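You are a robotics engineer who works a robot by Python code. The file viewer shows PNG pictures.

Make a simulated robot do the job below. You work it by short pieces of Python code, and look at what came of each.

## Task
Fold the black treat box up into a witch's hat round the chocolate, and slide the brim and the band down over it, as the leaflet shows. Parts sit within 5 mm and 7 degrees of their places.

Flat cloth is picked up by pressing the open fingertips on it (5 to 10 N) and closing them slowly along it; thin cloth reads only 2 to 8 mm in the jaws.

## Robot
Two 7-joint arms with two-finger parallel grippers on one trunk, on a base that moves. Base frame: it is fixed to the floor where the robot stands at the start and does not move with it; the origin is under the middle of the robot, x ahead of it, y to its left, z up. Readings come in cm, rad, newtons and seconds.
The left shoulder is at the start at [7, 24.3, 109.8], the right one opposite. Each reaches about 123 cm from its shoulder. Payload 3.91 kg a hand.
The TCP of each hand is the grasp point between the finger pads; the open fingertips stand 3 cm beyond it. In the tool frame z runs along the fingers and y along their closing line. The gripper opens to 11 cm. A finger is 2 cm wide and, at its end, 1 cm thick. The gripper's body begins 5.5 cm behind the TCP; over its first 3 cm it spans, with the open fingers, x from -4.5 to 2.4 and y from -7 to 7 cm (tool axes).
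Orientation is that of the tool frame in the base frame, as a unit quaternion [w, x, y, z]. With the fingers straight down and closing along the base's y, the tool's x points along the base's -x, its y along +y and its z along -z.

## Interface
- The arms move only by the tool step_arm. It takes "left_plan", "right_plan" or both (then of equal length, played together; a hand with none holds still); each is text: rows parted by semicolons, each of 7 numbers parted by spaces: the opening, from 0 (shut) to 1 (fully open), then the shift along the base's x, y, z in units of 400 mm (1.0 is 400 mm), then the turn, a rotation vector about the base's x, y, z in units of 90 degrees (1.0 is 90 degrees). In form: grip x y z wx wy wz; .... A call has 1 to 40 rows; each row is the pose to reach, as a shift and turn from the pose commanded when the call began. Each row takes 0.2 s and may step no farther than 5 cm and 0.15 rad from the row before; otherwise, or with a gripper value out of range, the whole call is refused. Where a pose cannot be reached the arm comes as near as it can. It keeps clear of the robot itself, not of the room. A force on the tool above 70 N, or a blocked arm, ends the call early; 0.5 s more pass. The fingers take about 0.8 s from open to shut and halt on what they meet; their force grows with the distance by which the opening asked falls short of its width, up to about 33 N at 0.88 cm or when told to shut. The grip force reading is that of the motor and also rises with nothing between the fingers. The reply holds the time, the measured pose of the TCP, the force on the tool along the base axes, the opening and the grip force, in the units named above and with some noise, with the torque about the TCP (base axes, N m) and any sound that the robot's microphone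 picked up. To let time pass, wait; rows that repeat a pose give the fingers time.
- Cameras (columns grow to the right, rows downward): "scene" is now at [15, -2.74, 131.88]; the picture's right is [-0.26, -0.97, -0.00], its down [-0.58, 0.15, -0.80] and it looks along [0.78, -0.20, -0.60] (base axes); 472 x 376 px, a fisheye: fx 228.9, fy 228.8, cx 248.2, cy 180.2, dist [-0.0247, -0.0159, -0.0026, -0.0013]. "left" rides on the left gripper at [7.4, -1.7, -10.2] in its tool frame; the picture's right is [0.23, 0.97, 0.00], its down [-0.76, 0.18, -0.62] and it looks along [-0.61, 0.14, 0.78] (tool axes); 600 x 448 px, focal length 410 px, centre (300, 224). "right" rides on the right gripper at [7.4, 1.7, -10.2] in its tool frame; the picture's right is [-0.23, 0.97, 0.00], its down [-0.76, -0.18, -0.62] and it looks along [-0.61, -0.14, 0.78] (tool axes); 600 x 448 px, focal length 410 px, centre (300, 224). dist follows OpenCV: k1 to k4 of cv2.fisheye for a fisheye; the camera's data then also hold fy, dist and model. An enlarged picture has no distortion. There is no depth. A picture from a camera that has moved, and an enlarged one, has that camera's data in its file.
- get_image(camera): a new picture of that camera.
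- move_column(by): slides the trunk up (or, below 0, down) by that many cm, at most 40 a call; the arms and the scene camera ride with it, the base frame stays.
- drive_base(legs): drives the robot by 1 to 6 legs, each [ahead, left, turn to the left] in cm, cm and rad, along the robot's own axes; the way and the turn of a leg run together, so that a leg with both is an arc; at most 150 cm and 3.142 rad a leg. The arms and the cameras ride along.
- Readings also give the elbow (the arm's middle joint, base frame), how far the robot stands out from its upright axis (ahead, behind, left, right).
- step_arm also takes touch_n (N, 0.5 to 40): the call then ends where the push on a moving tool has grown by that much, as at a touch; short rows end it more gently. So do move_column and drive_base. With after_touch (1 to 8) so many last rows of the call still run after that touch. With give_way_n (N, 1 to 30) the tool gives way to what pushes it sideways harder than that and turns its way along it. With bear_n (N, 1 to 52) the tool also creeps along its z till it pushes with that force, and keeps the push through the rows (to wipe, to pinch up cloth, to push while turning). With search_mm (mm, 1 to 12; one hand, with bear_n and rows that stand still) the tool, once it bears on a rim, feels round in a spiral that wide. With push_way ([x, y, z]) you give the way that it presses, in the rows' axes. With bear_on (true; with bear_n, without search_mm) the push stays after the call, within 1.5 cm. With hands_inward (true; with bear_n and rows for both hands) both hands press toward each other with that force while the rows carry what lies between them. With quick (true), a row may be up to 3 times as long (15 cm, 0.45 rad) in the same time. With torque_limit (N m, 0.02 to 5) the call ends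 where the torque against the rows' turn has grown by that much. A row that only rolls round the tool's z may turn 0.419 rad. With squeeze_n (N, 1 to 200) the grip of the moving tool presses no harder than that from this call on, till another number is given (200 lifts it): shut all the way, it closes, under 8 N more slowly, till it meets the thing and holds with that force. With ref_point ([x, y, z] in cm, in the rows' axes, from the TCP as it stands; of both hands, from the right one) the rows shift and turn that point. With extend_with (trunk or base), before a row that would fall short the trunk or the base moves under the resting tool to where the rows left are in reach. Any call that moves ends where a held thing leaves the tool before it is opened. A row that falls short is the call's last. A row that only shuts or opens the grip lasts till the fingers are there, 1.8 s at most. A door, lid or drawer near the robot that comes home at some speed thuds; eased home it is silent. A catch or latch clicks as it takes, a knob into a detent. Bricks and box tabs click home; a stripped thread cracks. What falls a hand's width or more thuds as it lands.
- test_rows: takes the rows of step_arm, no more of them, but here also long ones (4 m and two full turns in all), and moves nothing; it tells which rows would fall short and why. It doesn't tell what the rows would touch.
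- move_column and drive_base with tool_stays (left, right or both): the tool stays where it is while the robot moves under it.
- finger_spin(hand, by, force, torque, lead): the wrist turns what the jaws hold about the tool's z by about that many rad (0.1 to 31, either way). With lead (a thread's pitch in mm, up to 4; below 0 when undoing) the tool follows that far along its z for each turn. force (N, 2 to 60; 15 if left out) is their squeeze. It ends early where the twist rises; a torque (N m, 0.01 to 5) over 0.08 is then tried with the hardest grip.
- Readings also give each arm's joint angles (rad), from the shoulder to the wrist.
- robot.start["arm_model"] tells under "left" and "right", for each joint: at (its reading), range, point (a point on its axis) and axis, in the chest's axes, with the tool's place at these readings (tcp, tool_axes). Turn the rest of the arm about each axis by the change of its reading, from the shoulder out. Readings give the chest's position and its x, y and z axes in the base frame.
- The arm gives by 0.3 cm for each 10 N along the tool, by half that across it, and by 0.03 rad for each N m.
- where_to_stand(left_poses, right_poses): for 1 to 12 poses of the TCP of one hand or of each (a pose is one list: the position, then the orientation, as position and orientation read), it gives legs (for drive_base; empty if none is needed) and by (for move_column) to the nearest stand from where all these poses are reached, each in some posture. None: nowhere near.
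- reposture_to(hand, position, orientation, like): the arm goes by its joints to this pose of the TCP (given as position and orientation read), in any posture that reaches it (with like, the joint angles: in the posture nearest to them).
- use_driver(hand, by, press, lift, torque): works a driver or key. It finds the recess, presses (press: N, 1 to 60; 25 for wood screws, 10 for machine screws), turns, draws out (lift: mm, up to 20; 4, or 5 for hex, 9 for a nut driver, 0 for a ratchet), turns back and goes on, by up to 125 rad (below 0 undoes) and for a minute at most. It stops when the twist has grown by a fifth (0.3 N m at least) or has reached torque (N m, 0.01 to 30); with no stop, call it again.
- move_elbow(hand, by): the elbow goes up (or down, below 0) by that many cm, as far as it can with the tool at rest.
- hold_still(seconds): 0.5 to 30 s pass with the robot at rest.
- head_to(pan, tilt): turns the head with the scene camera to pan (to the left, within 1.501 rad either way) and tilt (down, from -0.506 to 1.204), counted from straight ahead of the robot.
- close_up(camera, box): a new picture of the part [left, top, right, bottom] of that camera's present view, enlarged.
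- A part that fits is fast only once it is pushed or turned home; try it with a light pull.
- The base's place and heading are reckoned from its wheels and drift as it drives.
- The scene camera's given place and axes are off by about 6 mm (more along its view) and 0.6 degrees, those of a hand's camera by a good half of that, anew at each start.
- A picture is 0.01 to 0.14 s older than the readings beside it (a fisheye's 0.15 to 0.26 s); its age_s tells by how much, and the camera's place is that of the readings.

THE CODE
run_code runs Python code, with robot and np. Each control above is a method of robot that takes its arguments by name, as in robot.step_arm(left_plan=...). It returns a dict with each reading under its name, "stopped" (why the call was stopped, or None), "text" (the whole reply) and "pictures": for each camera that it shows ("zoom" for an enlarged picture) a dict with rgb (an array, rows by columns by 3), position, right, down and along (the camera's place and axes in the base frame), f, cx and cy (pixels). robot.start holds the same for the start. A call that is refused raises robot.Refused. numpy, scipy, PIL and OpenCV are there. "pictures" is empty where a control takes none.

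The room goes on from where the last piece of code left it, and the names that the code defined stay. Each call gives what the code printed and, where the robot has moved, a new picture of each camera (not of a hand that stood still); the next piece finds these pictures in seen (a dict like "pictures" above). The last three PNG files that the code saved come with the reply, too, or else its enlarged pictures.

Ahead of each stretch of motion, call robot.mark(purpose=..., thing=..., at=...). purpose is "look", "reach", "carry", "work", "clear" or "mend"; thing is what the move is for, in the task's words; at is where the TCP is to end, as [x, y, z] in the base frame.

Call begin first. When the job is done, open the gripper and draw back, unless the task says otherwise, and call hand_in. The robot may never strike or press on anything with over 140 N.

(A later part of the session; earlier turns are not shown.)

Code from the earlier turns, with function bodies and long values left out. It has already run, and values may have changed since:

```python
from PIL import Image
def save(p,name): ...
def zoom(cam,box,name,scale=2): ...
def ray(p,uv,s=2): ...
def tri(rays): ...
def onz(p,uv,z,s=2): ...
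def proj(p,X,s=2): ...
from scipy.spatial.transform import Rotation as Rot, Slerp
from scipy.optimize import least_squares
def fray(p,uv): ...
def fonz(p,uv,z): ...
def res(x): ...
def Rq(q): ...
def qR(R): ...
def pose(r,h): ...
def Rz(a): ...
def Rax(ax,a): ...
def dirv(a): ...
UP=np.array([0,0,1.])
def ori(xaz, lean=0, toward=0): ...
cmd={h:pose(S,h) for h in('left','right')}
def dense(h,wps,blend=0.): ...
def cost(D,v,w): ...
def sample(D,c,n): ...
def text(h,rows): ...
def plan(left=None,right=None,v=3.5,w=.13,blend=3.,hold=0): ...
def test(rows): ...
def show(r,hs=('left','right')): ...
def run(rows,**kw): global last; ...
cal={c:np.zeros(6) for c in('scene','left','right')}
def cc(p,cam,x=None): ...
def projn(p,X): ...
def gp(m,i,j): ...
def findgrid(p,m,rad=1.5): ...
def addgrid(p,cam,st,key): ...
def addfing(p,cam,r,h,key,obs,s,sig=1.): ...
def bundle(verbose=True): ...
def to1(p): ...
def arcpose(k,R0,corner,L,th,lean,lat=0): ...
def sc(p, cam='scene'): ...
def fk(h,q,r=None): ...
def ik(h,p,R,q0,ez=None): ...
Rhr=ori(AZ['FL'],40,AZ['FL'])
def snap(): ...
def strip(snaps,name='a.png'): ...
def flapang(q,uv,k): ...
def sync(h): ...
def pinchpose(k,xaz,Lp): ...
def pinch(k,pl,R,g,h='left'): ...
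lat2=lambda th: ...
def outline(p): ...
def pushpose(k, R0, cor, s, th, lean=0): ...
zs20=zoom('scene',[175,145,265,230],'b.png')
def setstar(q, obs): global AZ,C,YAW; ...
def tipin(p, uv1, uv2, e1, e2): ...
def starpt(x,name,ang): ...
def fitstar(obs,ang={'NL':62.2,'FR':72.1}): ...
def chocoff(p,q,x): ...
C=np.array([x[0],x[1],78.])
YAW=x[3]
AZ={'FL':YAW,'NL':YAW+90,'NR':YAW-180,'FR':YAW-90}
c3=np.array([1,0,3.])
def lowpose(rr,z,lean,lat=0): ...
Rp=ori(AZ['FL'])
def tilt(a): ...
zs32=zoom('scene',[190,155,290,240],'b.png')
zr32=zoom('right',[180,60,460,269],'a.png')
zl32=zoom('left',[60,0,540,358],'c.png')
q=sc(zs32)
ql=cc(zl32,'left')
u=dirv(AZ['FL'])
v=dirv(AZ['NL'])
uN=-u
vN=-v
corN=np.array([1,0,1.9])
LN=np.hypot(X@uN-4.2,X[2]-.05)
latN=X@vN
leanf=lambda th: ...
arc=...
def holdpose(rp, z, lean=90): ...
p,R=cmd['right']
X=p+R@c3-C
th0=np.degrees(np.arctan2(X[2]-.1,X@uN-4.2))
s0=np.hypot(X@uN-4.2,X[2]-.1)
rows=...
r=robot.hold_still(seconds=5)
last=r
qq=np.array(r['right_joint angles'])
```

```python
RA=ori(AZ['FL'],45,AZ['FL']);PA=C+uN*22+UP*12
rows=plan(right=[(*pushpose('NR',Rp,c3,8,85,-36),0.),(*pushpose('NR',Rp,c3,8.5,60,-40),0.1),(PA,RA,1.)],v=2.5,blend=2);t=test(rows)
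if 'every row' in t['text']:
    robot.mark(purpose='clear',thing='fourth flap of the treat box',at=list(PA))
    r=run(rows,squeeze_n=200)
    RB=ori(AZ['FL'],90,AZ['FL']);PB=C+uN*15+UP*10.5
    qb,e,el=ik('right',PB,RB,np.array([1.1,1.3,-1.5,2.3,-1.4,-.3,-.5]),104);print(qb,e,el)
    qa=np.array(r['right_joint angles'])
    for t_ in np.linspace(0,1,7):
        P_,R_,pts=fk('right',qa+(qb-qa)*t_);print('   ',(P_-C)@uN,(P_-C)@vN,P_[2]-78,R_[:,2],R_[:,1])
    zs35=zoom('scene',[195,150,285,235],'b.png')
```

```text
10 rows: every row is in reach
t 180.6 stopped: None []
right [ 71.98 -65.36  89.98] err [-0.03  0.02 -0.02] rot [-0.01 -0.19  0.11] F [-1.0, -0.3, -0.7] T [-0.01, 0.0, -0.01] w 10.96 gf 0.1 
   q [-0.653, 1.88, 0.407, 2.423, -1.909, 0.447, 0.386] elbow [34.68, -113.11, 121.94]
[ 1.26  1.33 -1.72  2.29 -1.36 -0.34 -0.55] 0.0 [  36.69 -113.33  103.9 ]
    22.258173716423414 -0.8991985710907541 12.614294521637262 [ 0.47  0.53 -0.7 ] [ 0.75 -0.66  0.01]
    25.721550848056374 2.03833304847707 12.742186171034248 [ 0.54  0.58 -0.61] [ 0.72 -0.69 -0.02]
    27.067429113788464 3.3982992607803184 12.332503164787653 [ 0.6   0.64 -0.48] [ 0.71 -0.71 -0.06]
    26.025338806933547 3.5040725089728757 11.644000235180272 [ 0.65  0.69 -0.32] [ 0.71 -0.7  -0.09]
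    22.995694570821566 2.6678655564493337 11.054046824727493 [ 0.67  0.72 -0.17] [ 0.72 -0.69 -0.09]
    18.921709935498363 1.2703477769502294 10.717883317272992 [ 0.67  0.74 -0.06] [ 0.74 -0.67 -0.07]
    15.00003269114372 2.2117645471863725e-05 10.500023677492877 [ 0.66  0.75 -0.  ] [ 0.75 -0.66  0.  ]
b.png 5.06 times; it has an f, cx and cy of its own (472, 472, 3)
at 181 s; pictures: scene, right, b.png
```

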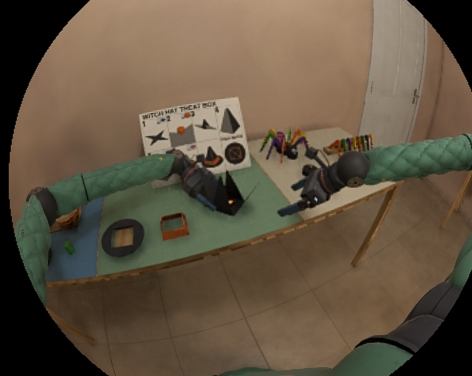

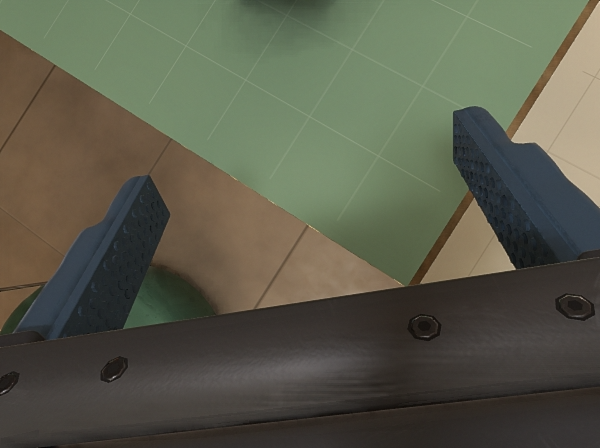

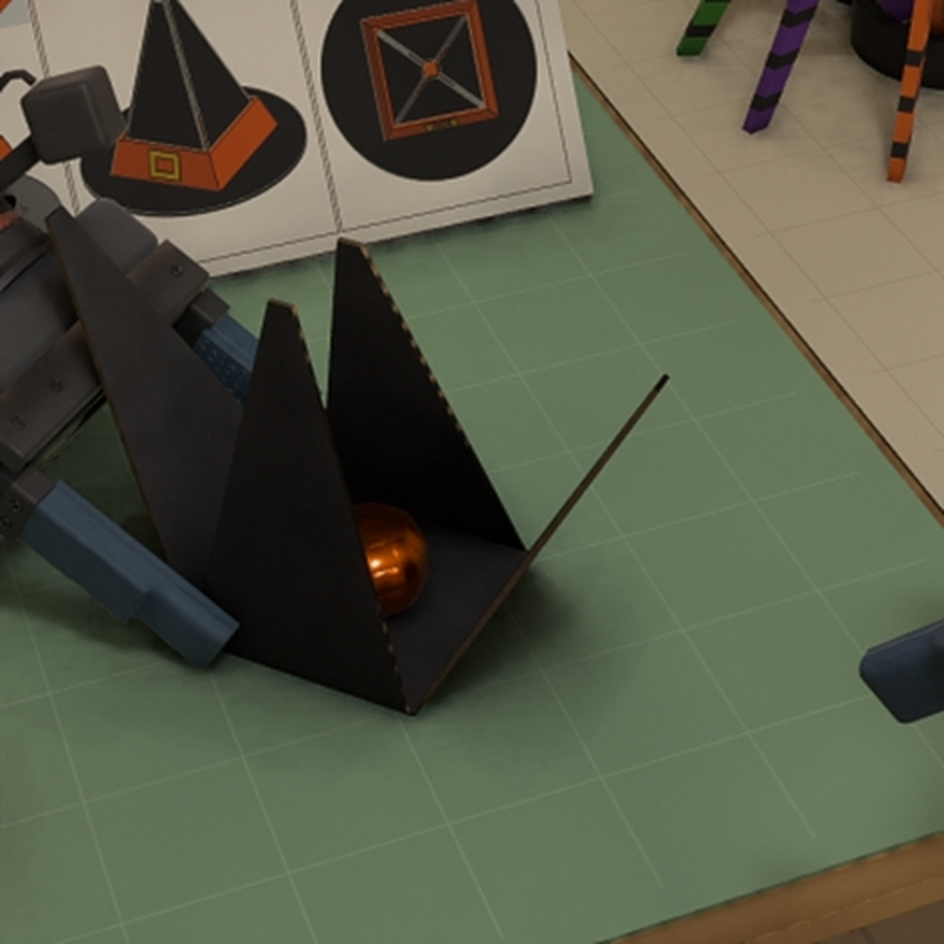

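```python
q=sc(zs35);print(flapang(q,(665,378),'NR'))
PH,RH=holdpose(3.25,7.6)
robot.mark(purpose='reach',thing='treat box (hold its sides together)',at=list(PH))
r=robot.reposture_to(hand='right',position=list(PB),orientation=qR(RB),like=list(qb));last=r
cmd['right']=(pose(r,'right')[0],RB);show(r,['right'])
cmd['right']=pose(r,'right')
rows=plan(right=[(*holdpose(12,6.8),1.),(*holdpose(8,7.2),.85),(*holdpose(5,7.6),.75),(PH,RH,.68)],v=2,blend=2);t=test(rows)
if 'every row' in t['text'] and not r['stopped']:
    r=run(rows);show(r,['left'])
    robot.mark(purpose='work',thing='treat box (hold its sides together)',at=list(PH))
    r=run({'right':[(PH,RH,.6),(PH,RH,.52)]})
    zs36=zoom('scene',[185,150,270,230],'b.png')
    zl36=zoom('left',[60,0,540,358],'c.png')
```

```text
(62.7, 0.18)
t 188.1 stopped: None []
right [ 76.75 -60.21  88.51] err [0. 0. 0.] rot [-0.06  0.33 -0.23] F [-0.3, 0.1, 0.6] T [0.02, -0.02, -0.03] w 10.96 gf 0.1 
   q [1.196, 1.335, -1.651, 2.314, -1.307, -0.321, -0.62] elbow [35.86, -113.5, 103.34]
11 rows: every row is in reach
t 190.6 stopped: None []
right [ 87.96 -47.18  85.45] err [-0.1   0.01 -0.15] rot [ 0.14 -0.11  0.28] F [-1.6, -0.8, -0.2] T [-0.04, 0.01, 0.03] w 7.42 gf 0.1 
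   q [1.304, 0.97, -1.747, 2.091, -1.011, -0.422, -0.866] elbow [53.25, -104.46, 100.36]
t 190.6 stopped: None []
left [ 89.78 -45.08  80.47] err [ 0.19 -0.06  0.09] rot [-0.04  0.09  0.29] F [0.7, 0.7, 0.3] T [-0.04, -0.08, 0.04] w 8.47 gf 12.7 
   q [1.428, 0.449, -1.702, 1.443, -0.625, 1.196, -1.599] elbow [70.31, 6.74, 101.63]
t 191.6 stopped: None []
right [ 88.   -47.2   85.47] err [-0.06 -0.01 -0.13] rot [0.25 0.03 0.47] F [-1.5, -0.3, 0.7] T [-0.04, 0.05, 0.0] w 5.75 gf 0.1 
   q [1.306, 0.97, -1.747, 2.091, -1.005, -0.421, -0.866] elbow [53.02, -104.48, 100.25]
b.png 5.34 times; it has an f, cx and cy of its own (472, 472, 3)
c.png 1.25 times; it has an f, cx and cy of its own (448, 600, 3)
at 192 s; pictures: scene, right, b.png, c.png
```

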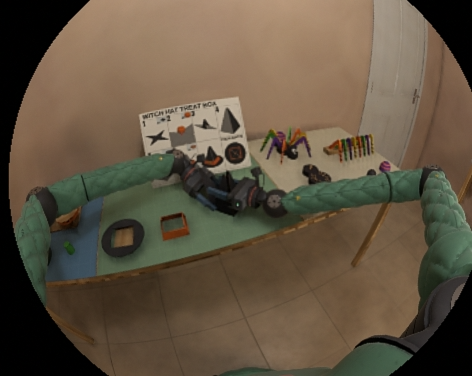

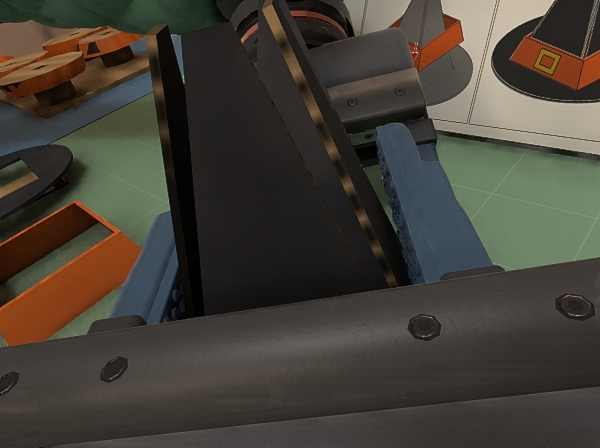

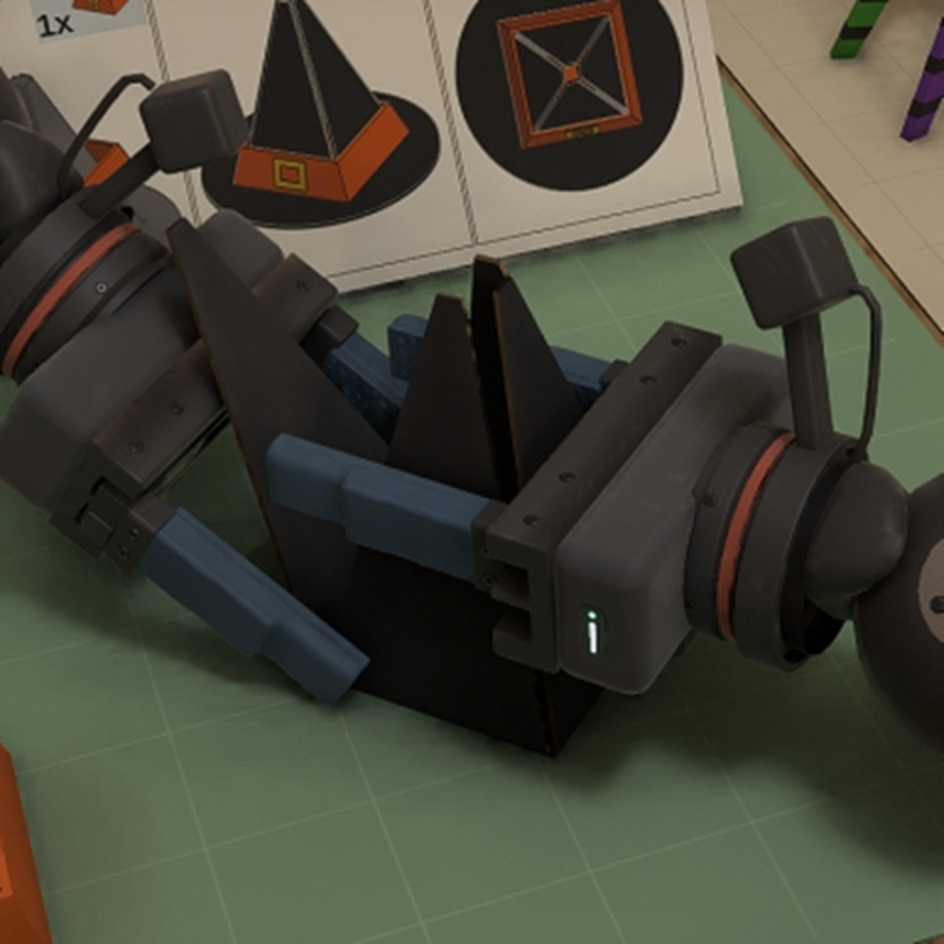

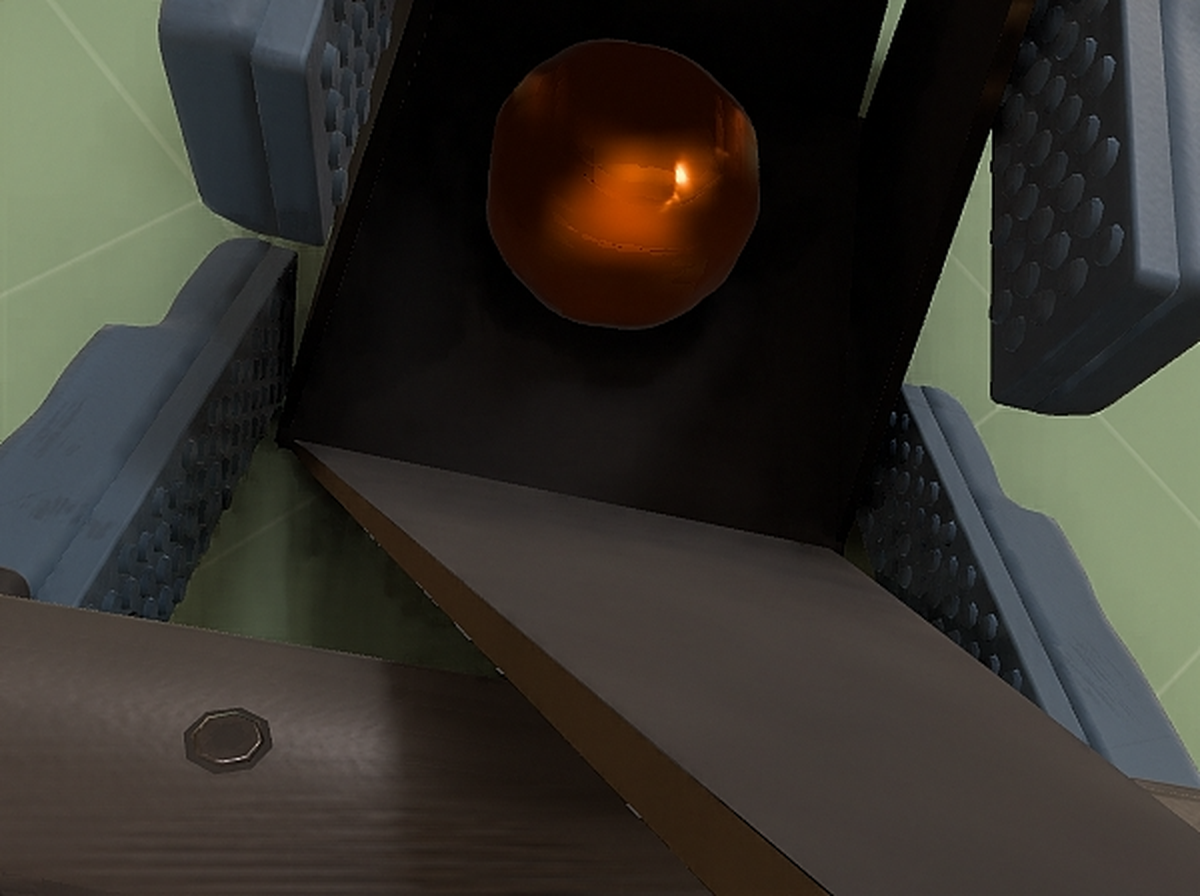

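```python
q=sc(zs36);print(flapang(q,(450,296),'NL'),flapang(q,(488,258),'FR'),flapang(q,(501,284),'NR'),flapang(q,(177,225),'FL'))
robot.mark(purpose='clear',thing='treat box (its floor)',at=list(cmd['left'][0]))
r=run({'left':[(*cmd['left'],.81)]*3});print(r.get('left_mean force'),r.get('right_mean force'))
zs37=zoom('scene',[185,150,270,230],'b.png')
zl37=zoom('left',[60,0,540,358],'c.png')
```

```text
(101.3, 0.0) (104.1, 0.09) (104.0, 0.1) (62.5, 0.23)
t 192.8 stopped: None []
left [ 89.77 -44.86  80.39] err [0.18 0.16 0.01] rot [-0.04  0.09  0.29] F [0.5, -1.4, 0.7] T [-0.03, 0.0, -0.02] w 8.96 gf 0.1 
   q [1.426, 0.45, -1.702, 1.445, -0.623, 1.196, -1.597] elbow [70.34, 7.08, 101.86]
[0.23, -0.11, 0.19] [-0.28, -0.19, 0.19]
b.png 5.34 times; it has an f, cx and cy of its own (472, 472, 3)
c.png 1.25 times; it has an f, cx and cy of its own (448, 600, 3)
at 193 s; pictures: scene, right, left, b.png, c.png
```

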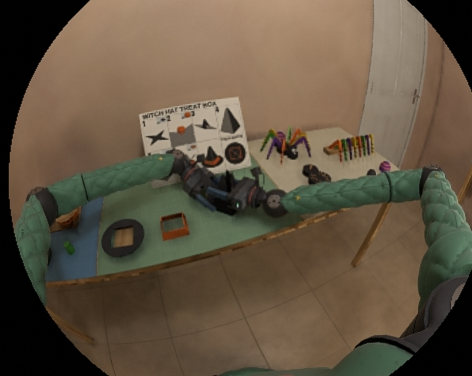

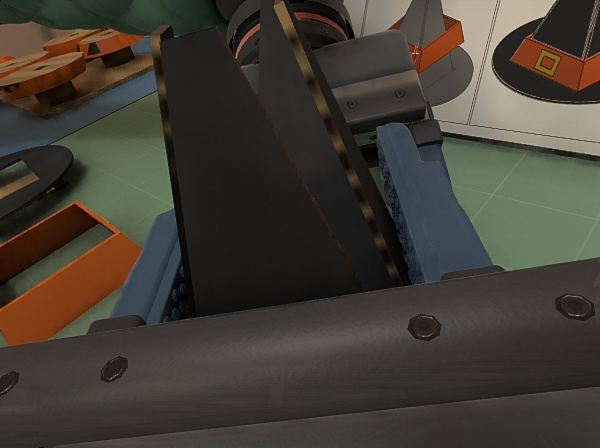

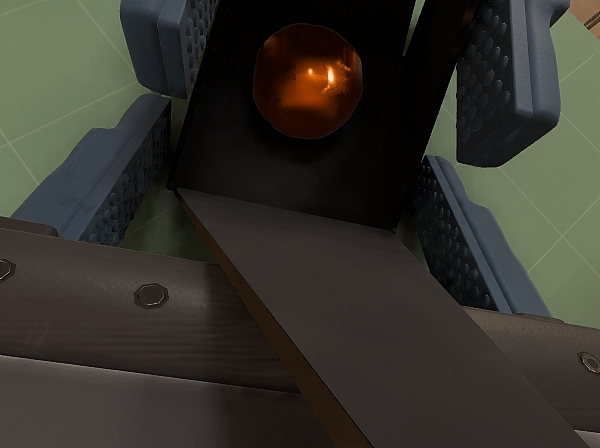

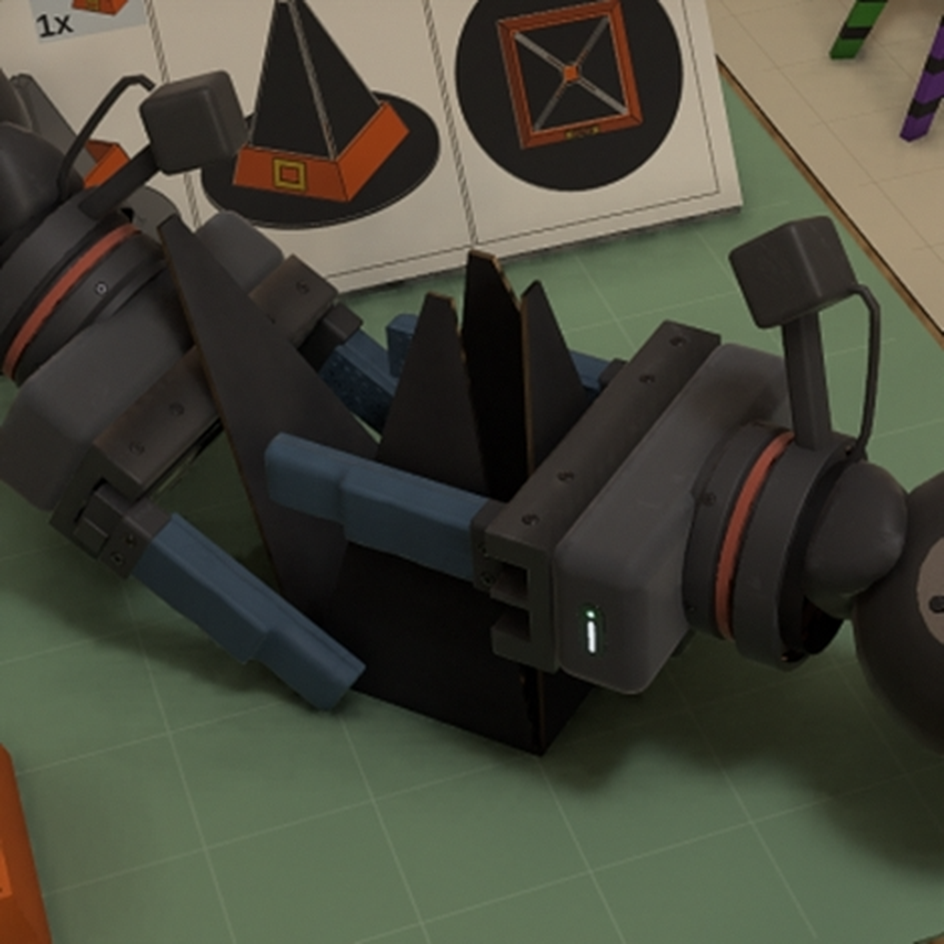

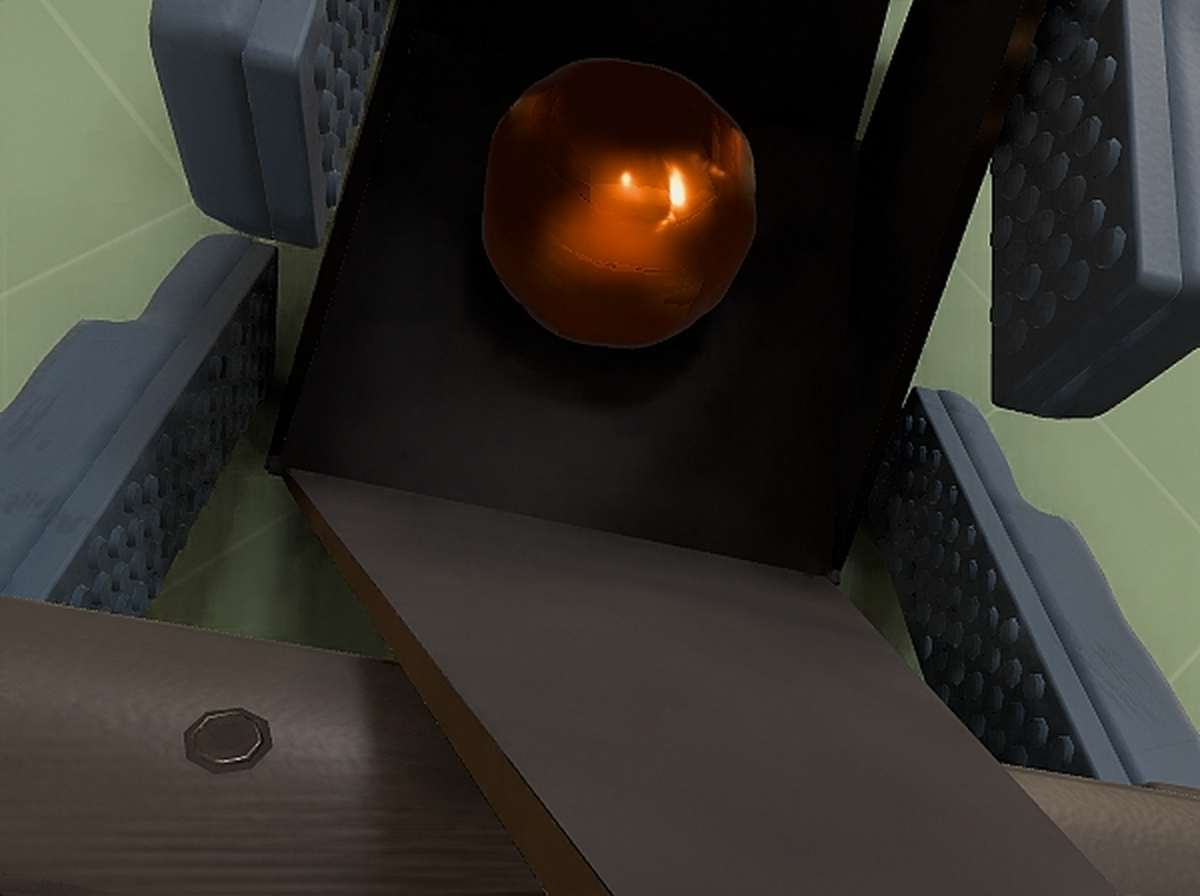

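```python
BC=np.array([78.05,-11.96,79.87]);BY=2.2
Rb=ori(180+BY);pb=BC+dirv(90+BY)*6.07;pb[2]=81.9
sync('left')
rows=plan(left=[(*lowpose(4,.5,58),.9),(*lowpose(7,1.2,57),.9),(*lowpose(11,4.5,44),.9),(*lowpose(14.5,11.5,25,1.5),.9),(C+u*14+v*12+UP*15,ori(215,12,215),.6),(pb+UP*7,Rb,.52),(pb+UP*4,Rb,.52)],v=3,blend=2);t=test(rows)
if 'every row' in t['text']:
    robot.mark(purpose='reach',thing='brim',at=list(pb))
    r=run(rows)
    zs38=zoom('scene',[185,150,270,230],'b.png')
    zs38b=zoom('scene',[85,195,165,270],'a.png')
    zl38=zoom('left',[0,0,450,336],'c.png')
```

```text
21 rows: every row is in reach
t 198.2 stopped: None []
left [77.82 -6.15 85.9 ] err [ 0.   -0.26  0.  ] rot [-0.35  0.45  0.21] F [0.9, 0.0, 0.2] T [0.04, 0.0, -0.01] w 5.73 gf 0.1 
   q [1.911, 1.079, -2.061, 2.128, -1.529, 1.323, -2.1] elbow [47.72, 32.93, 117.41]
b.png 5.34 times; it has an f, cx and cy of its own (472, 472, 3)
a.png 3.51 times; it has an f, cx and cy of its own (472, 472, 3)
c.png 1.33 times; it has an f, cx and cy of its own (448, 600, 3)
at 198 s; pictures: scene, right, left, b.png, a.png, c.png
```

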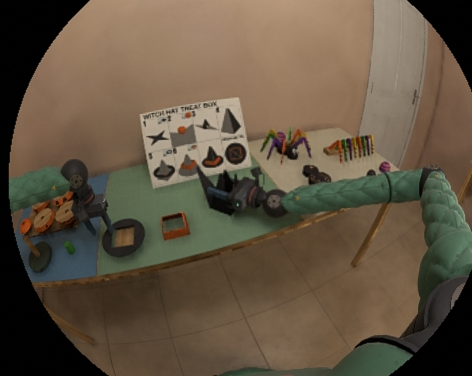

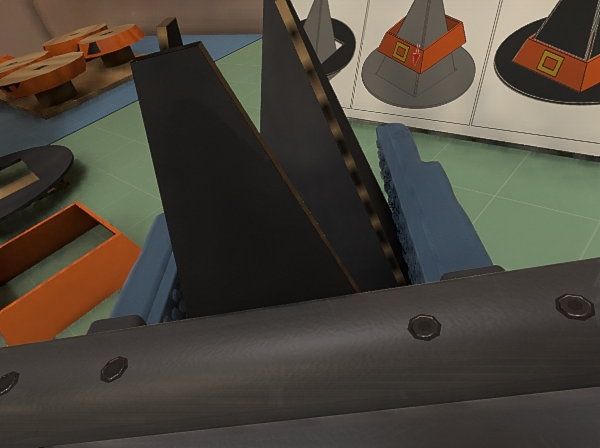

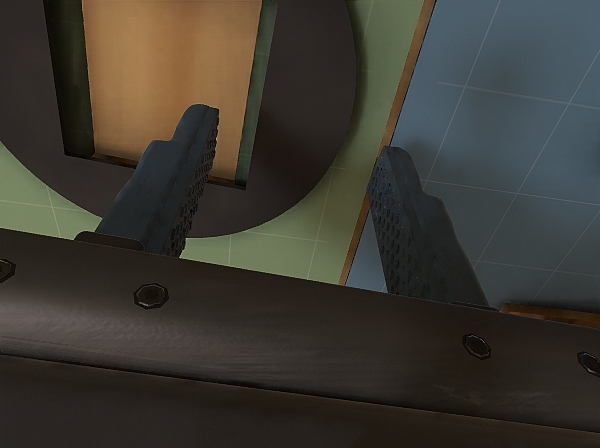

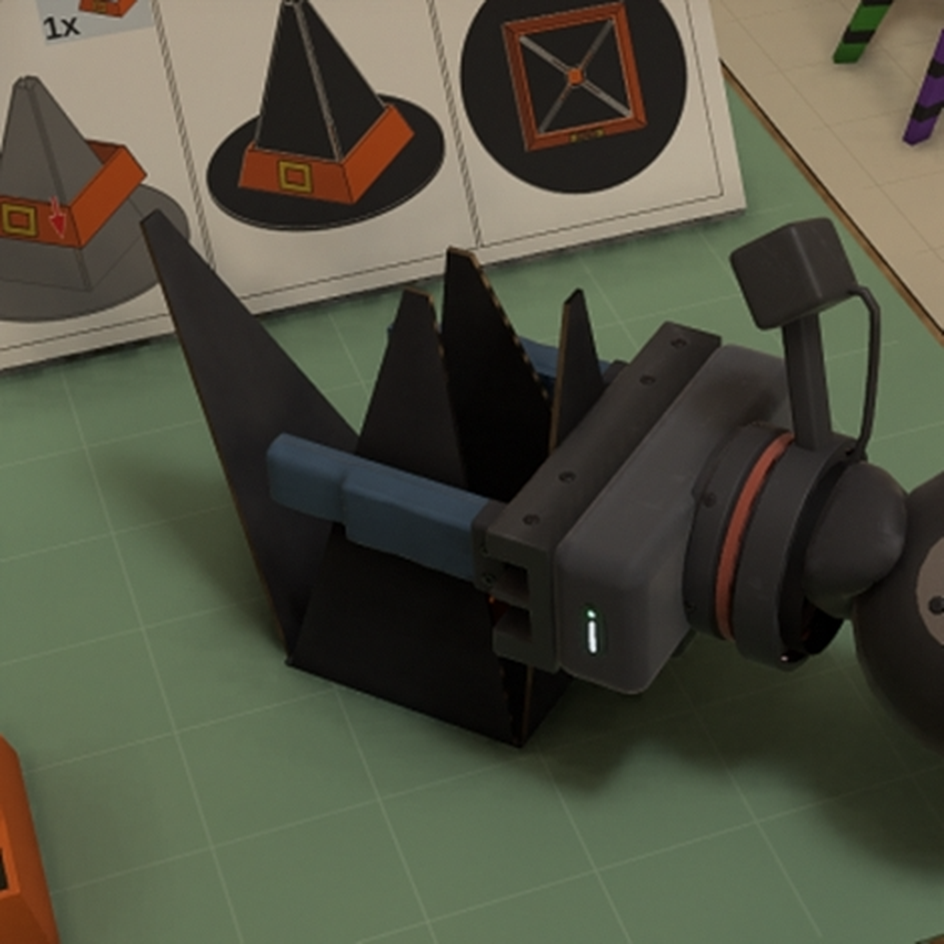

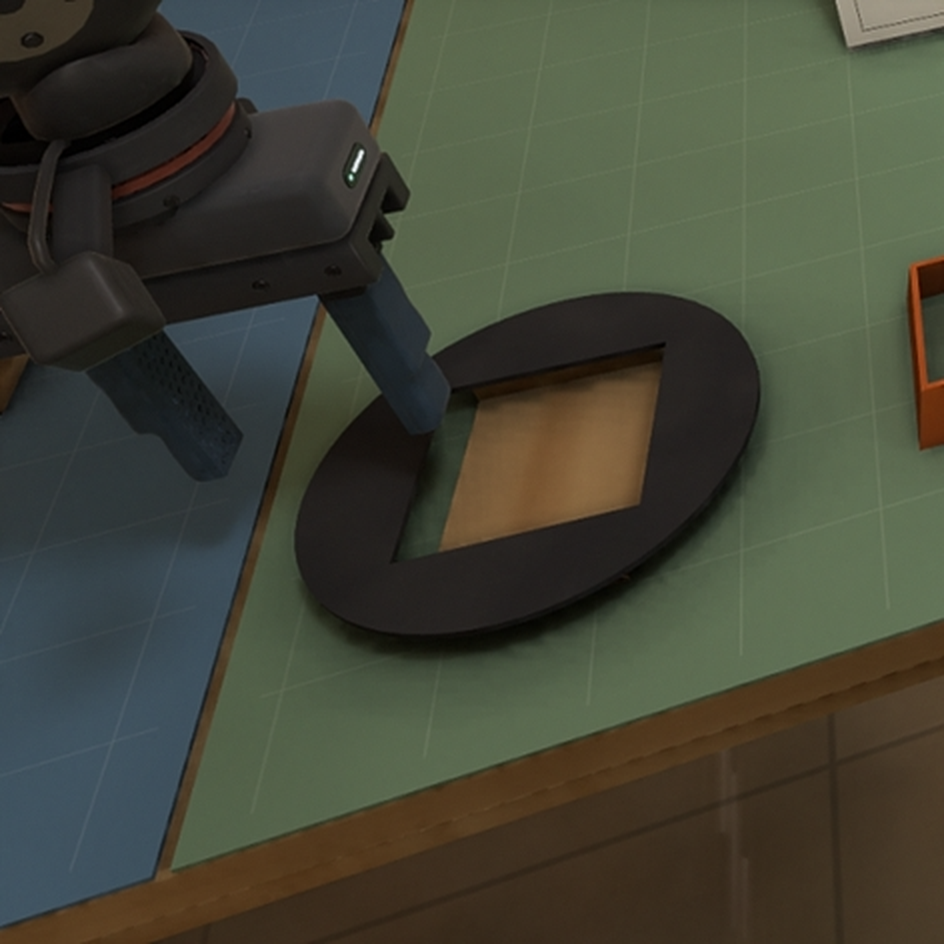

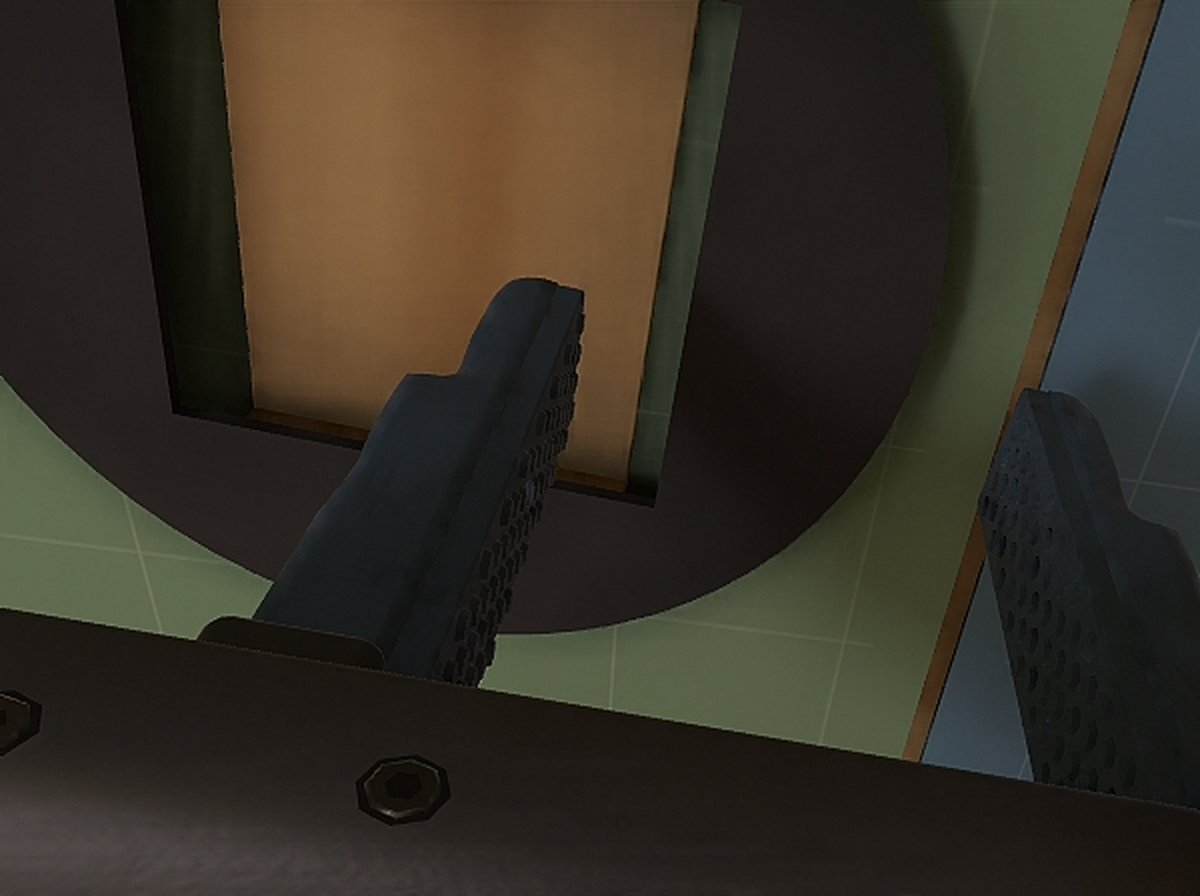

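```python
q=sc(zs38);qr=cc(seen['right'],'right')
def boxfit(obs,x0=None):
    def f(x):
        ang=dict(zip(('FL','NL','NR','FR'),x[3:7]))
        return np.concatenate([(proj(p,starpt([x[0],x[1],78,x[2],0,0],n,ang),s)-uv)*w for p,n,uv,s,w in obs]+[(x[3:7]-90)*1e-4])
    s=least_squares(f,x0 if x0 is not None else [C[0],C[1],YAW,65,100,90,100]);print('box',s.x,s.fun);return s.x
x=boxfit([(q,45,(287,661),2,1),(q,135,(522,744),2,1),(q,'FL',(150,215),2,1),(q,'NL',(416,290),2,1),(q,'FR',(461,250),2,1),(q,'NR',(574,296),2,1),(qr,'NR',(170,50),1,.15),(qr,'NL',(166,21),1,.15)])
T_=tri([ray(q,(574,296)),ray(qr,(170,50),1)]);p,R=pose(last,'right');print('C tip in right tool',R.T@(T_[0]-p),T_[1])
# camera housing: cube along the camera's axes
rp=seen['right'];Ac=np.array([rp['right'],rp['down'],rp['along']]).T
sil=np.array([(730,257),(790,222),(831,219),(859,283),(812,316),(764,329)],float)
import itertools
def cube(y): return np.array([rp['position']+Ac@(np.array(sg)*y[:3]/2+[0,0,-y[3]]) for sg in itertools.product((-1,1),repeat=3)])
ds=np.array([[np.cos(a),np.sin(a)] for a in np.linspace(0,6.28,16,endpoint=False)])
s=least_squares(lambda y:np.r_[(np.array([proj(q,c) for c in cube(y)])@ds.T).max(0)-(sil@ds.T).max(0),(y[:3]-2.5)*2],[2.6,2.6,2.6,1.4]);print(s.x,np.std(s.fun))
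CUBE=np.array([R.T@(c-p) for c in cube(s.x)]);print(CUBE)
ql=cc(zl38,'left');qs=sc(zs38b)
print(tri([ray(ql,(172,414)),ray(qs,(666,341))]),tri([ray(ql,(742,6)),ray(qs,(390,564))]))
H=np.array([onz(ql,uv,79.87) for uv in[(172,414),(655,507),(742,6)]]);print(H,(H[0]+H[2])/2,np.linalg.norm(H[0]-H[1]),np.linalg.norm(H[2]-H[1]),np.degrees(np.arctan2(*(H[1]-H[2])[1::-1])))
print([np.linalg.norm(onz(ql,uv,79.87)-(H[0]+H[2])/2) for uv in[(951,190),(540,634),(0,375)]])
```

```text
box [ 87.22 -47.81  49.17  63.84 101.57  89.59 103.06] [ 0.33  0.21 -0.21  0.37 -0.2  -0.84  0.63  0.8  -0.75 -0.53 -0.12 -1.57 -0.3   3.77 -0.2   2.08 -0.    0.   -0.    0.  ]
C tip in right tool [ 6.62  0.06 -5.26] [0.16, 0.16]
[1.17 2.21 2.54 1.36] 9.670483152822369
[[  9.98   1.7  -11.28]
 [  8.44   1.34  -9.29]
 [  8.29   1.3  -12.66]
 [  6.75   0.95 -10.67]
 [  9.71   2.84 -11.28]
 [  8.17   2.48  -9.3 ]
 [  8.03   2.44 -12.66]
 [  6.49   2.08 -10.67]]
(array([ 82.4 , -15.93,  79.99]), [0.05, 0.05]) (array([73.81, -8.07, 79.94]), [0.12, 0.12])
[[ 82.54 -16.01  79.87]
 [ 82.15  -7.75  79.87]
 [ 73.9   -8.16  79.87]] [ 78.22 -12.08  79.87] 8.274276889953931 8.25687159176156 2.826544500486686
[np.float64(7.993721447707671), np.float64(7.9701443674062205), np.float64(7.9243048699738425)]
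at 198 s; pictures: none, as the robot has not moved
```

```python
views=[(q,pose(last,'right'),sil),(sc(zs32),(np.array([76.3,-60.72,81.15]),Rp),np.array([(532,237),(583,198),(603,200),(622,258),(600,282),(562,292)],float)),(sc(zs20),(np.array([81.65,-54.87,80.97]),Rhr),np.array([(805,228),(860,208),(905,222),(909,272),(852,318),(803,282)],float))]
SG=np.array(list(itertools.product((-1,1),repeat=3)))
def cub(y): return y[:3]+(SG*y[3:6]/2)@Rot.from_rotvec(y[6:9]).as_matrix().T
def f(y): return np.concatenate([(np.array([proj(q_,P_+R_@c) for c in cub(y)])@ds.T).max(0)-(s_@ds.T).max(0) for q_,(P_,R_),s_ in views]+[(y[3:6]-2.4)*2])
s=min((least_squares(f,[8,1.8,-11,2.4,2.4,2.4,0,a,.2]) for a in(0,.4,.8,1.2)),key=lambda s:s.cost);print(s.x,np.std(s.fun));CUBE=cub(s.x);print(CUBE)
```

```text
[  8.14   1.59 -11.43   2.14   1.9    2.03  -0.36   0.81   0.3 ] 5.218536822078666
[[  7.15   0.18 -11.09]
 [  8.47   1.03  -9.8 ]
 [  6.41   1.89 -11.45]
 [  7.73   2.74 -10.17]
 [  8.55   0.44 -12.69]
 [  9.87   1.29 -11.4 ]
 [  7.8    2.15 -13.06]
 [  9.12   3.   -11.77]]
at 198 s; pictures: none, as the robot has not moved
```

```python
C=np.array([x[0],x[1],78.]);YAW=x[2];AZ={'FL':YAW,'NL':YAW+90,'NR':YAW-180,'FR':YAW-90};u=dirv(YAW);v=dirv(YAW+90);uN=-u;vN=-v
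BC=np.array([78.17,-12.06,79.9]);BY=2.6
Rb=ori(180+BY);pb=BC+dirv(90+BY)*6.07;pb[2]=81.9
cmd['left']=pose(last,'left')
r=run(plan(left=[(pb+UP*2,Rb,.48),(pb,Rb,.46)],v=1.5,blend=1))
r=run({'left':[(pb,Rb,0.)]*2},squeeze_n=14)
zl39=zoom('left',[0,0,450,336],'c.png')
if abs(r['left_gripper_width']-3.8)<.3:
    robot.mark(purpose='carry',thing='brim',at=list(C+v*6+UP*9.5))
    r=run(plan(left=[(pb+UP*5,Rb),(np.array([84.5,-14,96.]),ori(200))],v=2.5,blend=3))
    zs40=zoom('scene',[95,130,195,230],'a.png')
    zl40=zoom('left',[0,0,450,336],'b.png')
```

```text
t 199.7 stopped: None []
left [77.83 -5.93 81.87] err [-0.06  0.07 -0.03] rot [-0.22 -0.35 -0.31] F [-0.3, -0.2, 0.6] T [0.01, 0.0, 0.03] w 5.05 gf 0.1 
   q [1.871, 1.07, -2.1, 2.124, -1.599, 1.262, -2.084] elbow [48.74, 32.64, 116.39]
t 201.1 stopped: None []
left [77.86 -5.88 81.85] err [-0.03  0.12 -0.05] rot [ 0.12 -0.23 -0.42] F [-0.2, 0.1, -1.0] T [0.02, 0.02, 0.0] w 3.75 gf 12.9 
   q [1.871, 1.068, -2.1, 2.122, -1.6, 1.267, -2.082] elbow [48.89, 32.33, 116.58]
c.png 1.33 times; it has an f, cx and cy of its own (448, 600, 3)
t 203.9 stopped: None []
left [ 84.51 -13.89  96.08] err [0.01 0.11 0.08] rot [ 0.27 -0.19 -0.42] F [0.6, -0.5, -0.8] T [0.05, 0.02, 0.02] w 3.75 gf 12.1 
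   q [1.99, 0.883, -1.972, 1.986, -1.37, 1.401, -1.77] elbow [54.99, 26.28, 123.26]
a.png 3.49 times; it has an f, cx and cy of its own (472, 472, 3)
b.png 1.33 times; it has an f, cx and cy of its own (448, 600, 3)
at 204 s; pictures: scene, left, c.png, a.png, b.png
```

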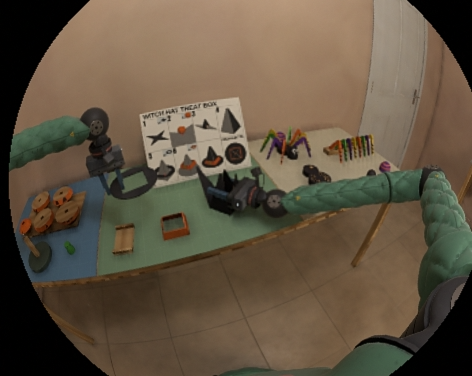

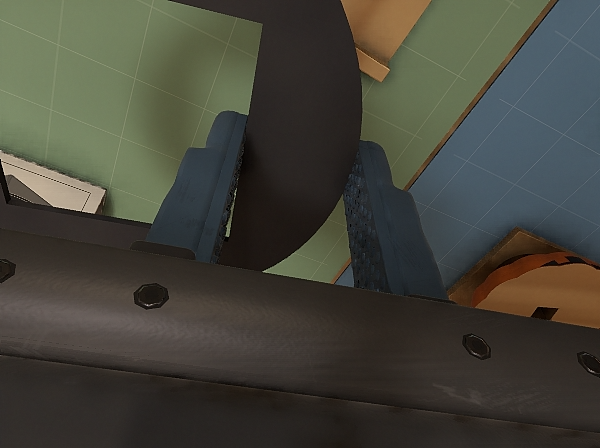

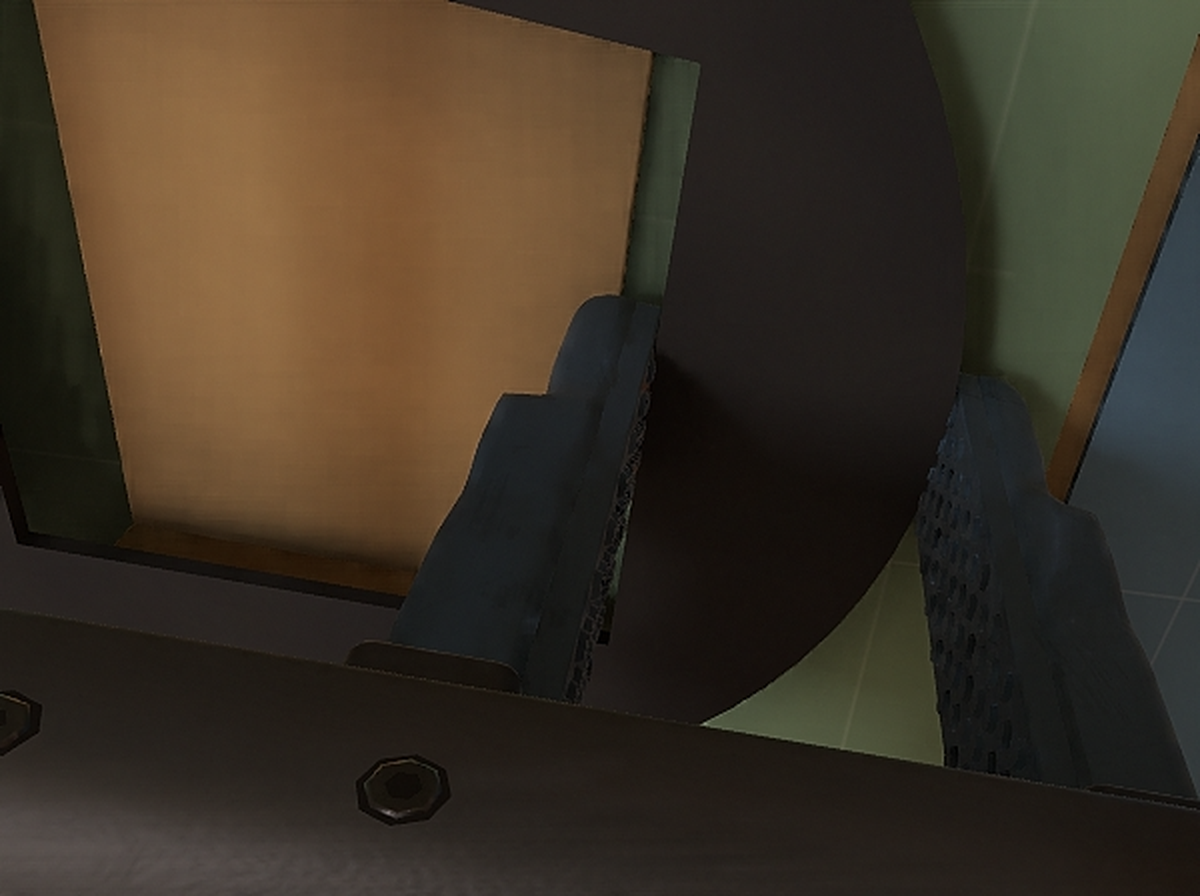

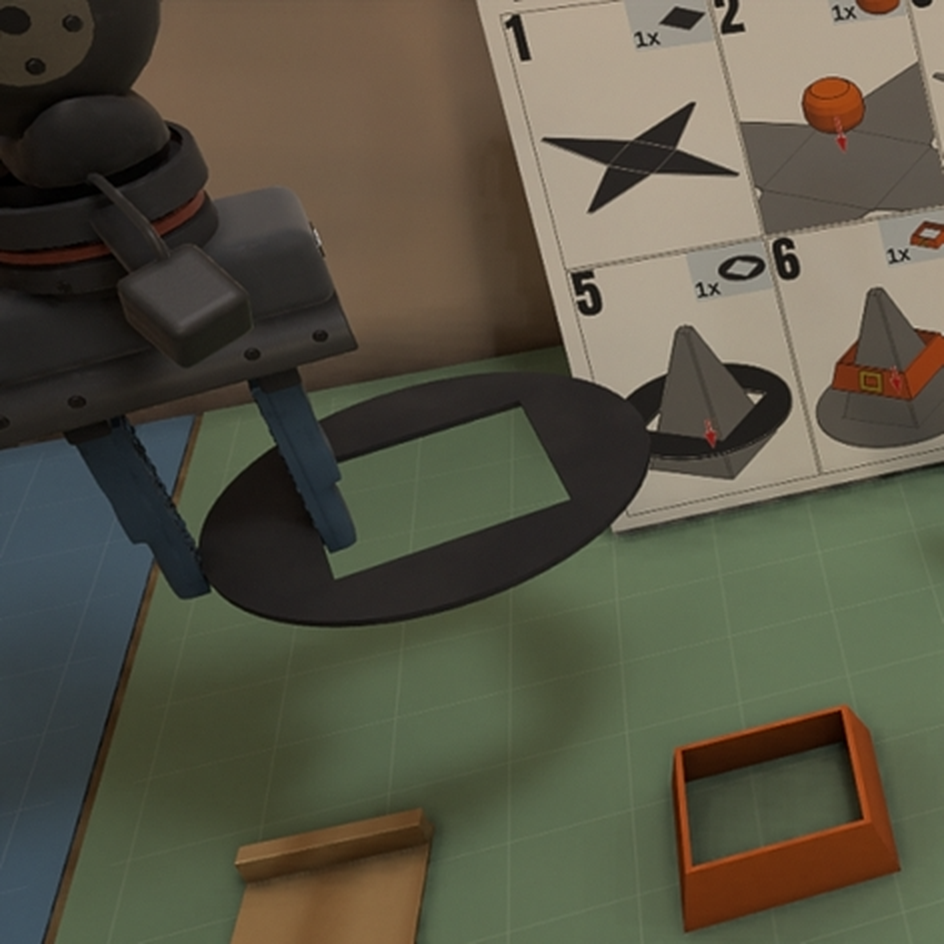

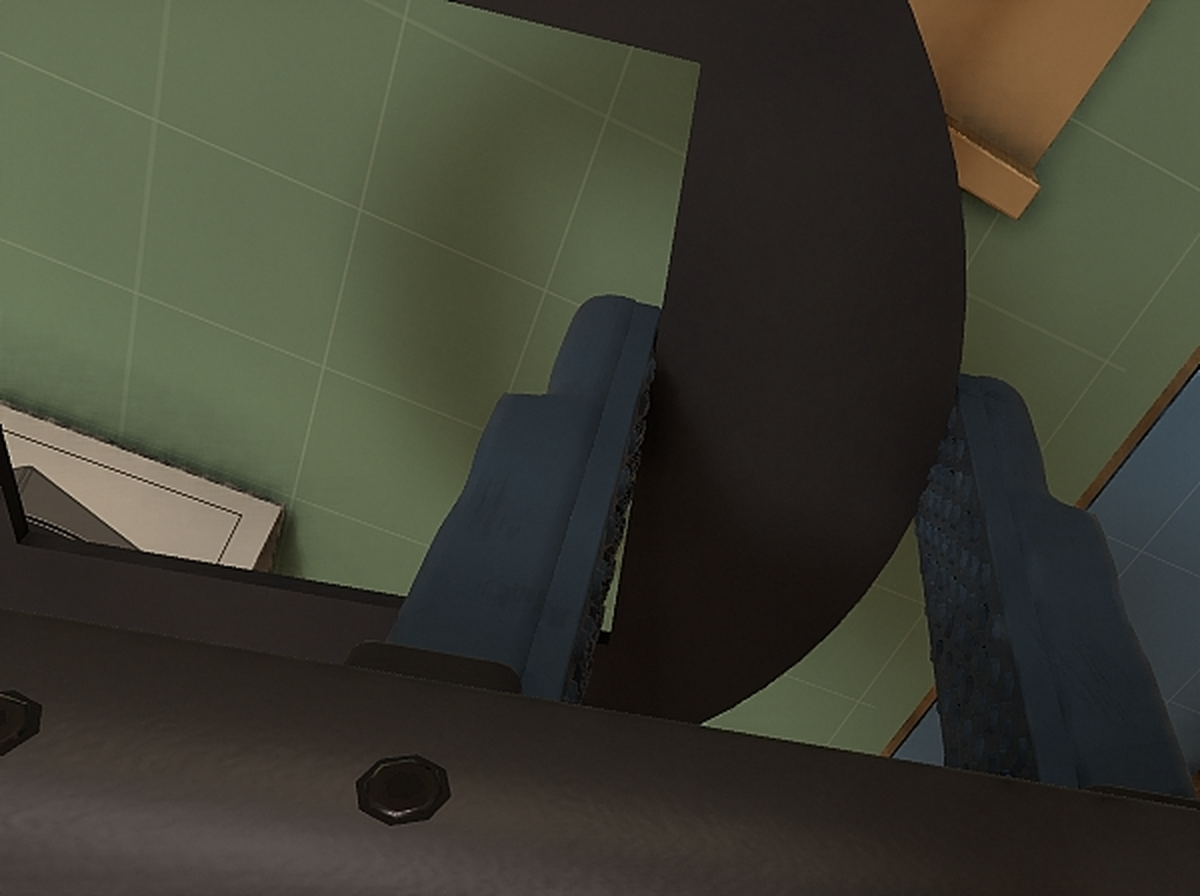

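```python
for c in ('scene','left','right'):
    r=robot.get_image(camera=c); p=r['pictures'][c]
    globals()['im_'+c]=p
ims=[Image.fromarray(globals()['im_'+c]['rgb'].astype(np.uint8)) for c in ('left','right')]
W=Image.new('RGB',(1200,448));W.paste(ims[0],(0,0));W.paste(ims[1],(600,0));W.save('hands.png')
Image.fromarray(im_scene['rgb'].astype(np.uint8)).resize((1416,1128),Image.LANCZOS).save('scene.png')
pS=zoom('scene',[185,150,270,230],'z.png')
print(r['text'])
print(CUBE, cal)
```

```text
z.png 5.34 times; it has an f, cx and cy of its own (472, 472, 3)
taken
[[  7.15   0.18 -11.09]
 [  8.47   1.03  -9.8 ]
 [  6.41   1.89 -11.45]
 [  7.73   2.74 -10.17]
 [  8.55   0.44 -12.69]
 [  9.87   1.29 -11.4 ]
 [  7.8    2.15 -13.06]
 [  9.12   3.   -11.77]] {'scene': array([ 0.1 , -0.24,  0.72, -0.  ,  0.01,  0.01]), 'left': array([-0.04,  0.37, -0.01, -0.  , -0.  , -0.  ]), 'right': array([ 0.1 , -0.18, -0.29,  0.  , -0.  , -0.  ])}
at 204 s; pictures: hands.png, scene.png, z.png
```

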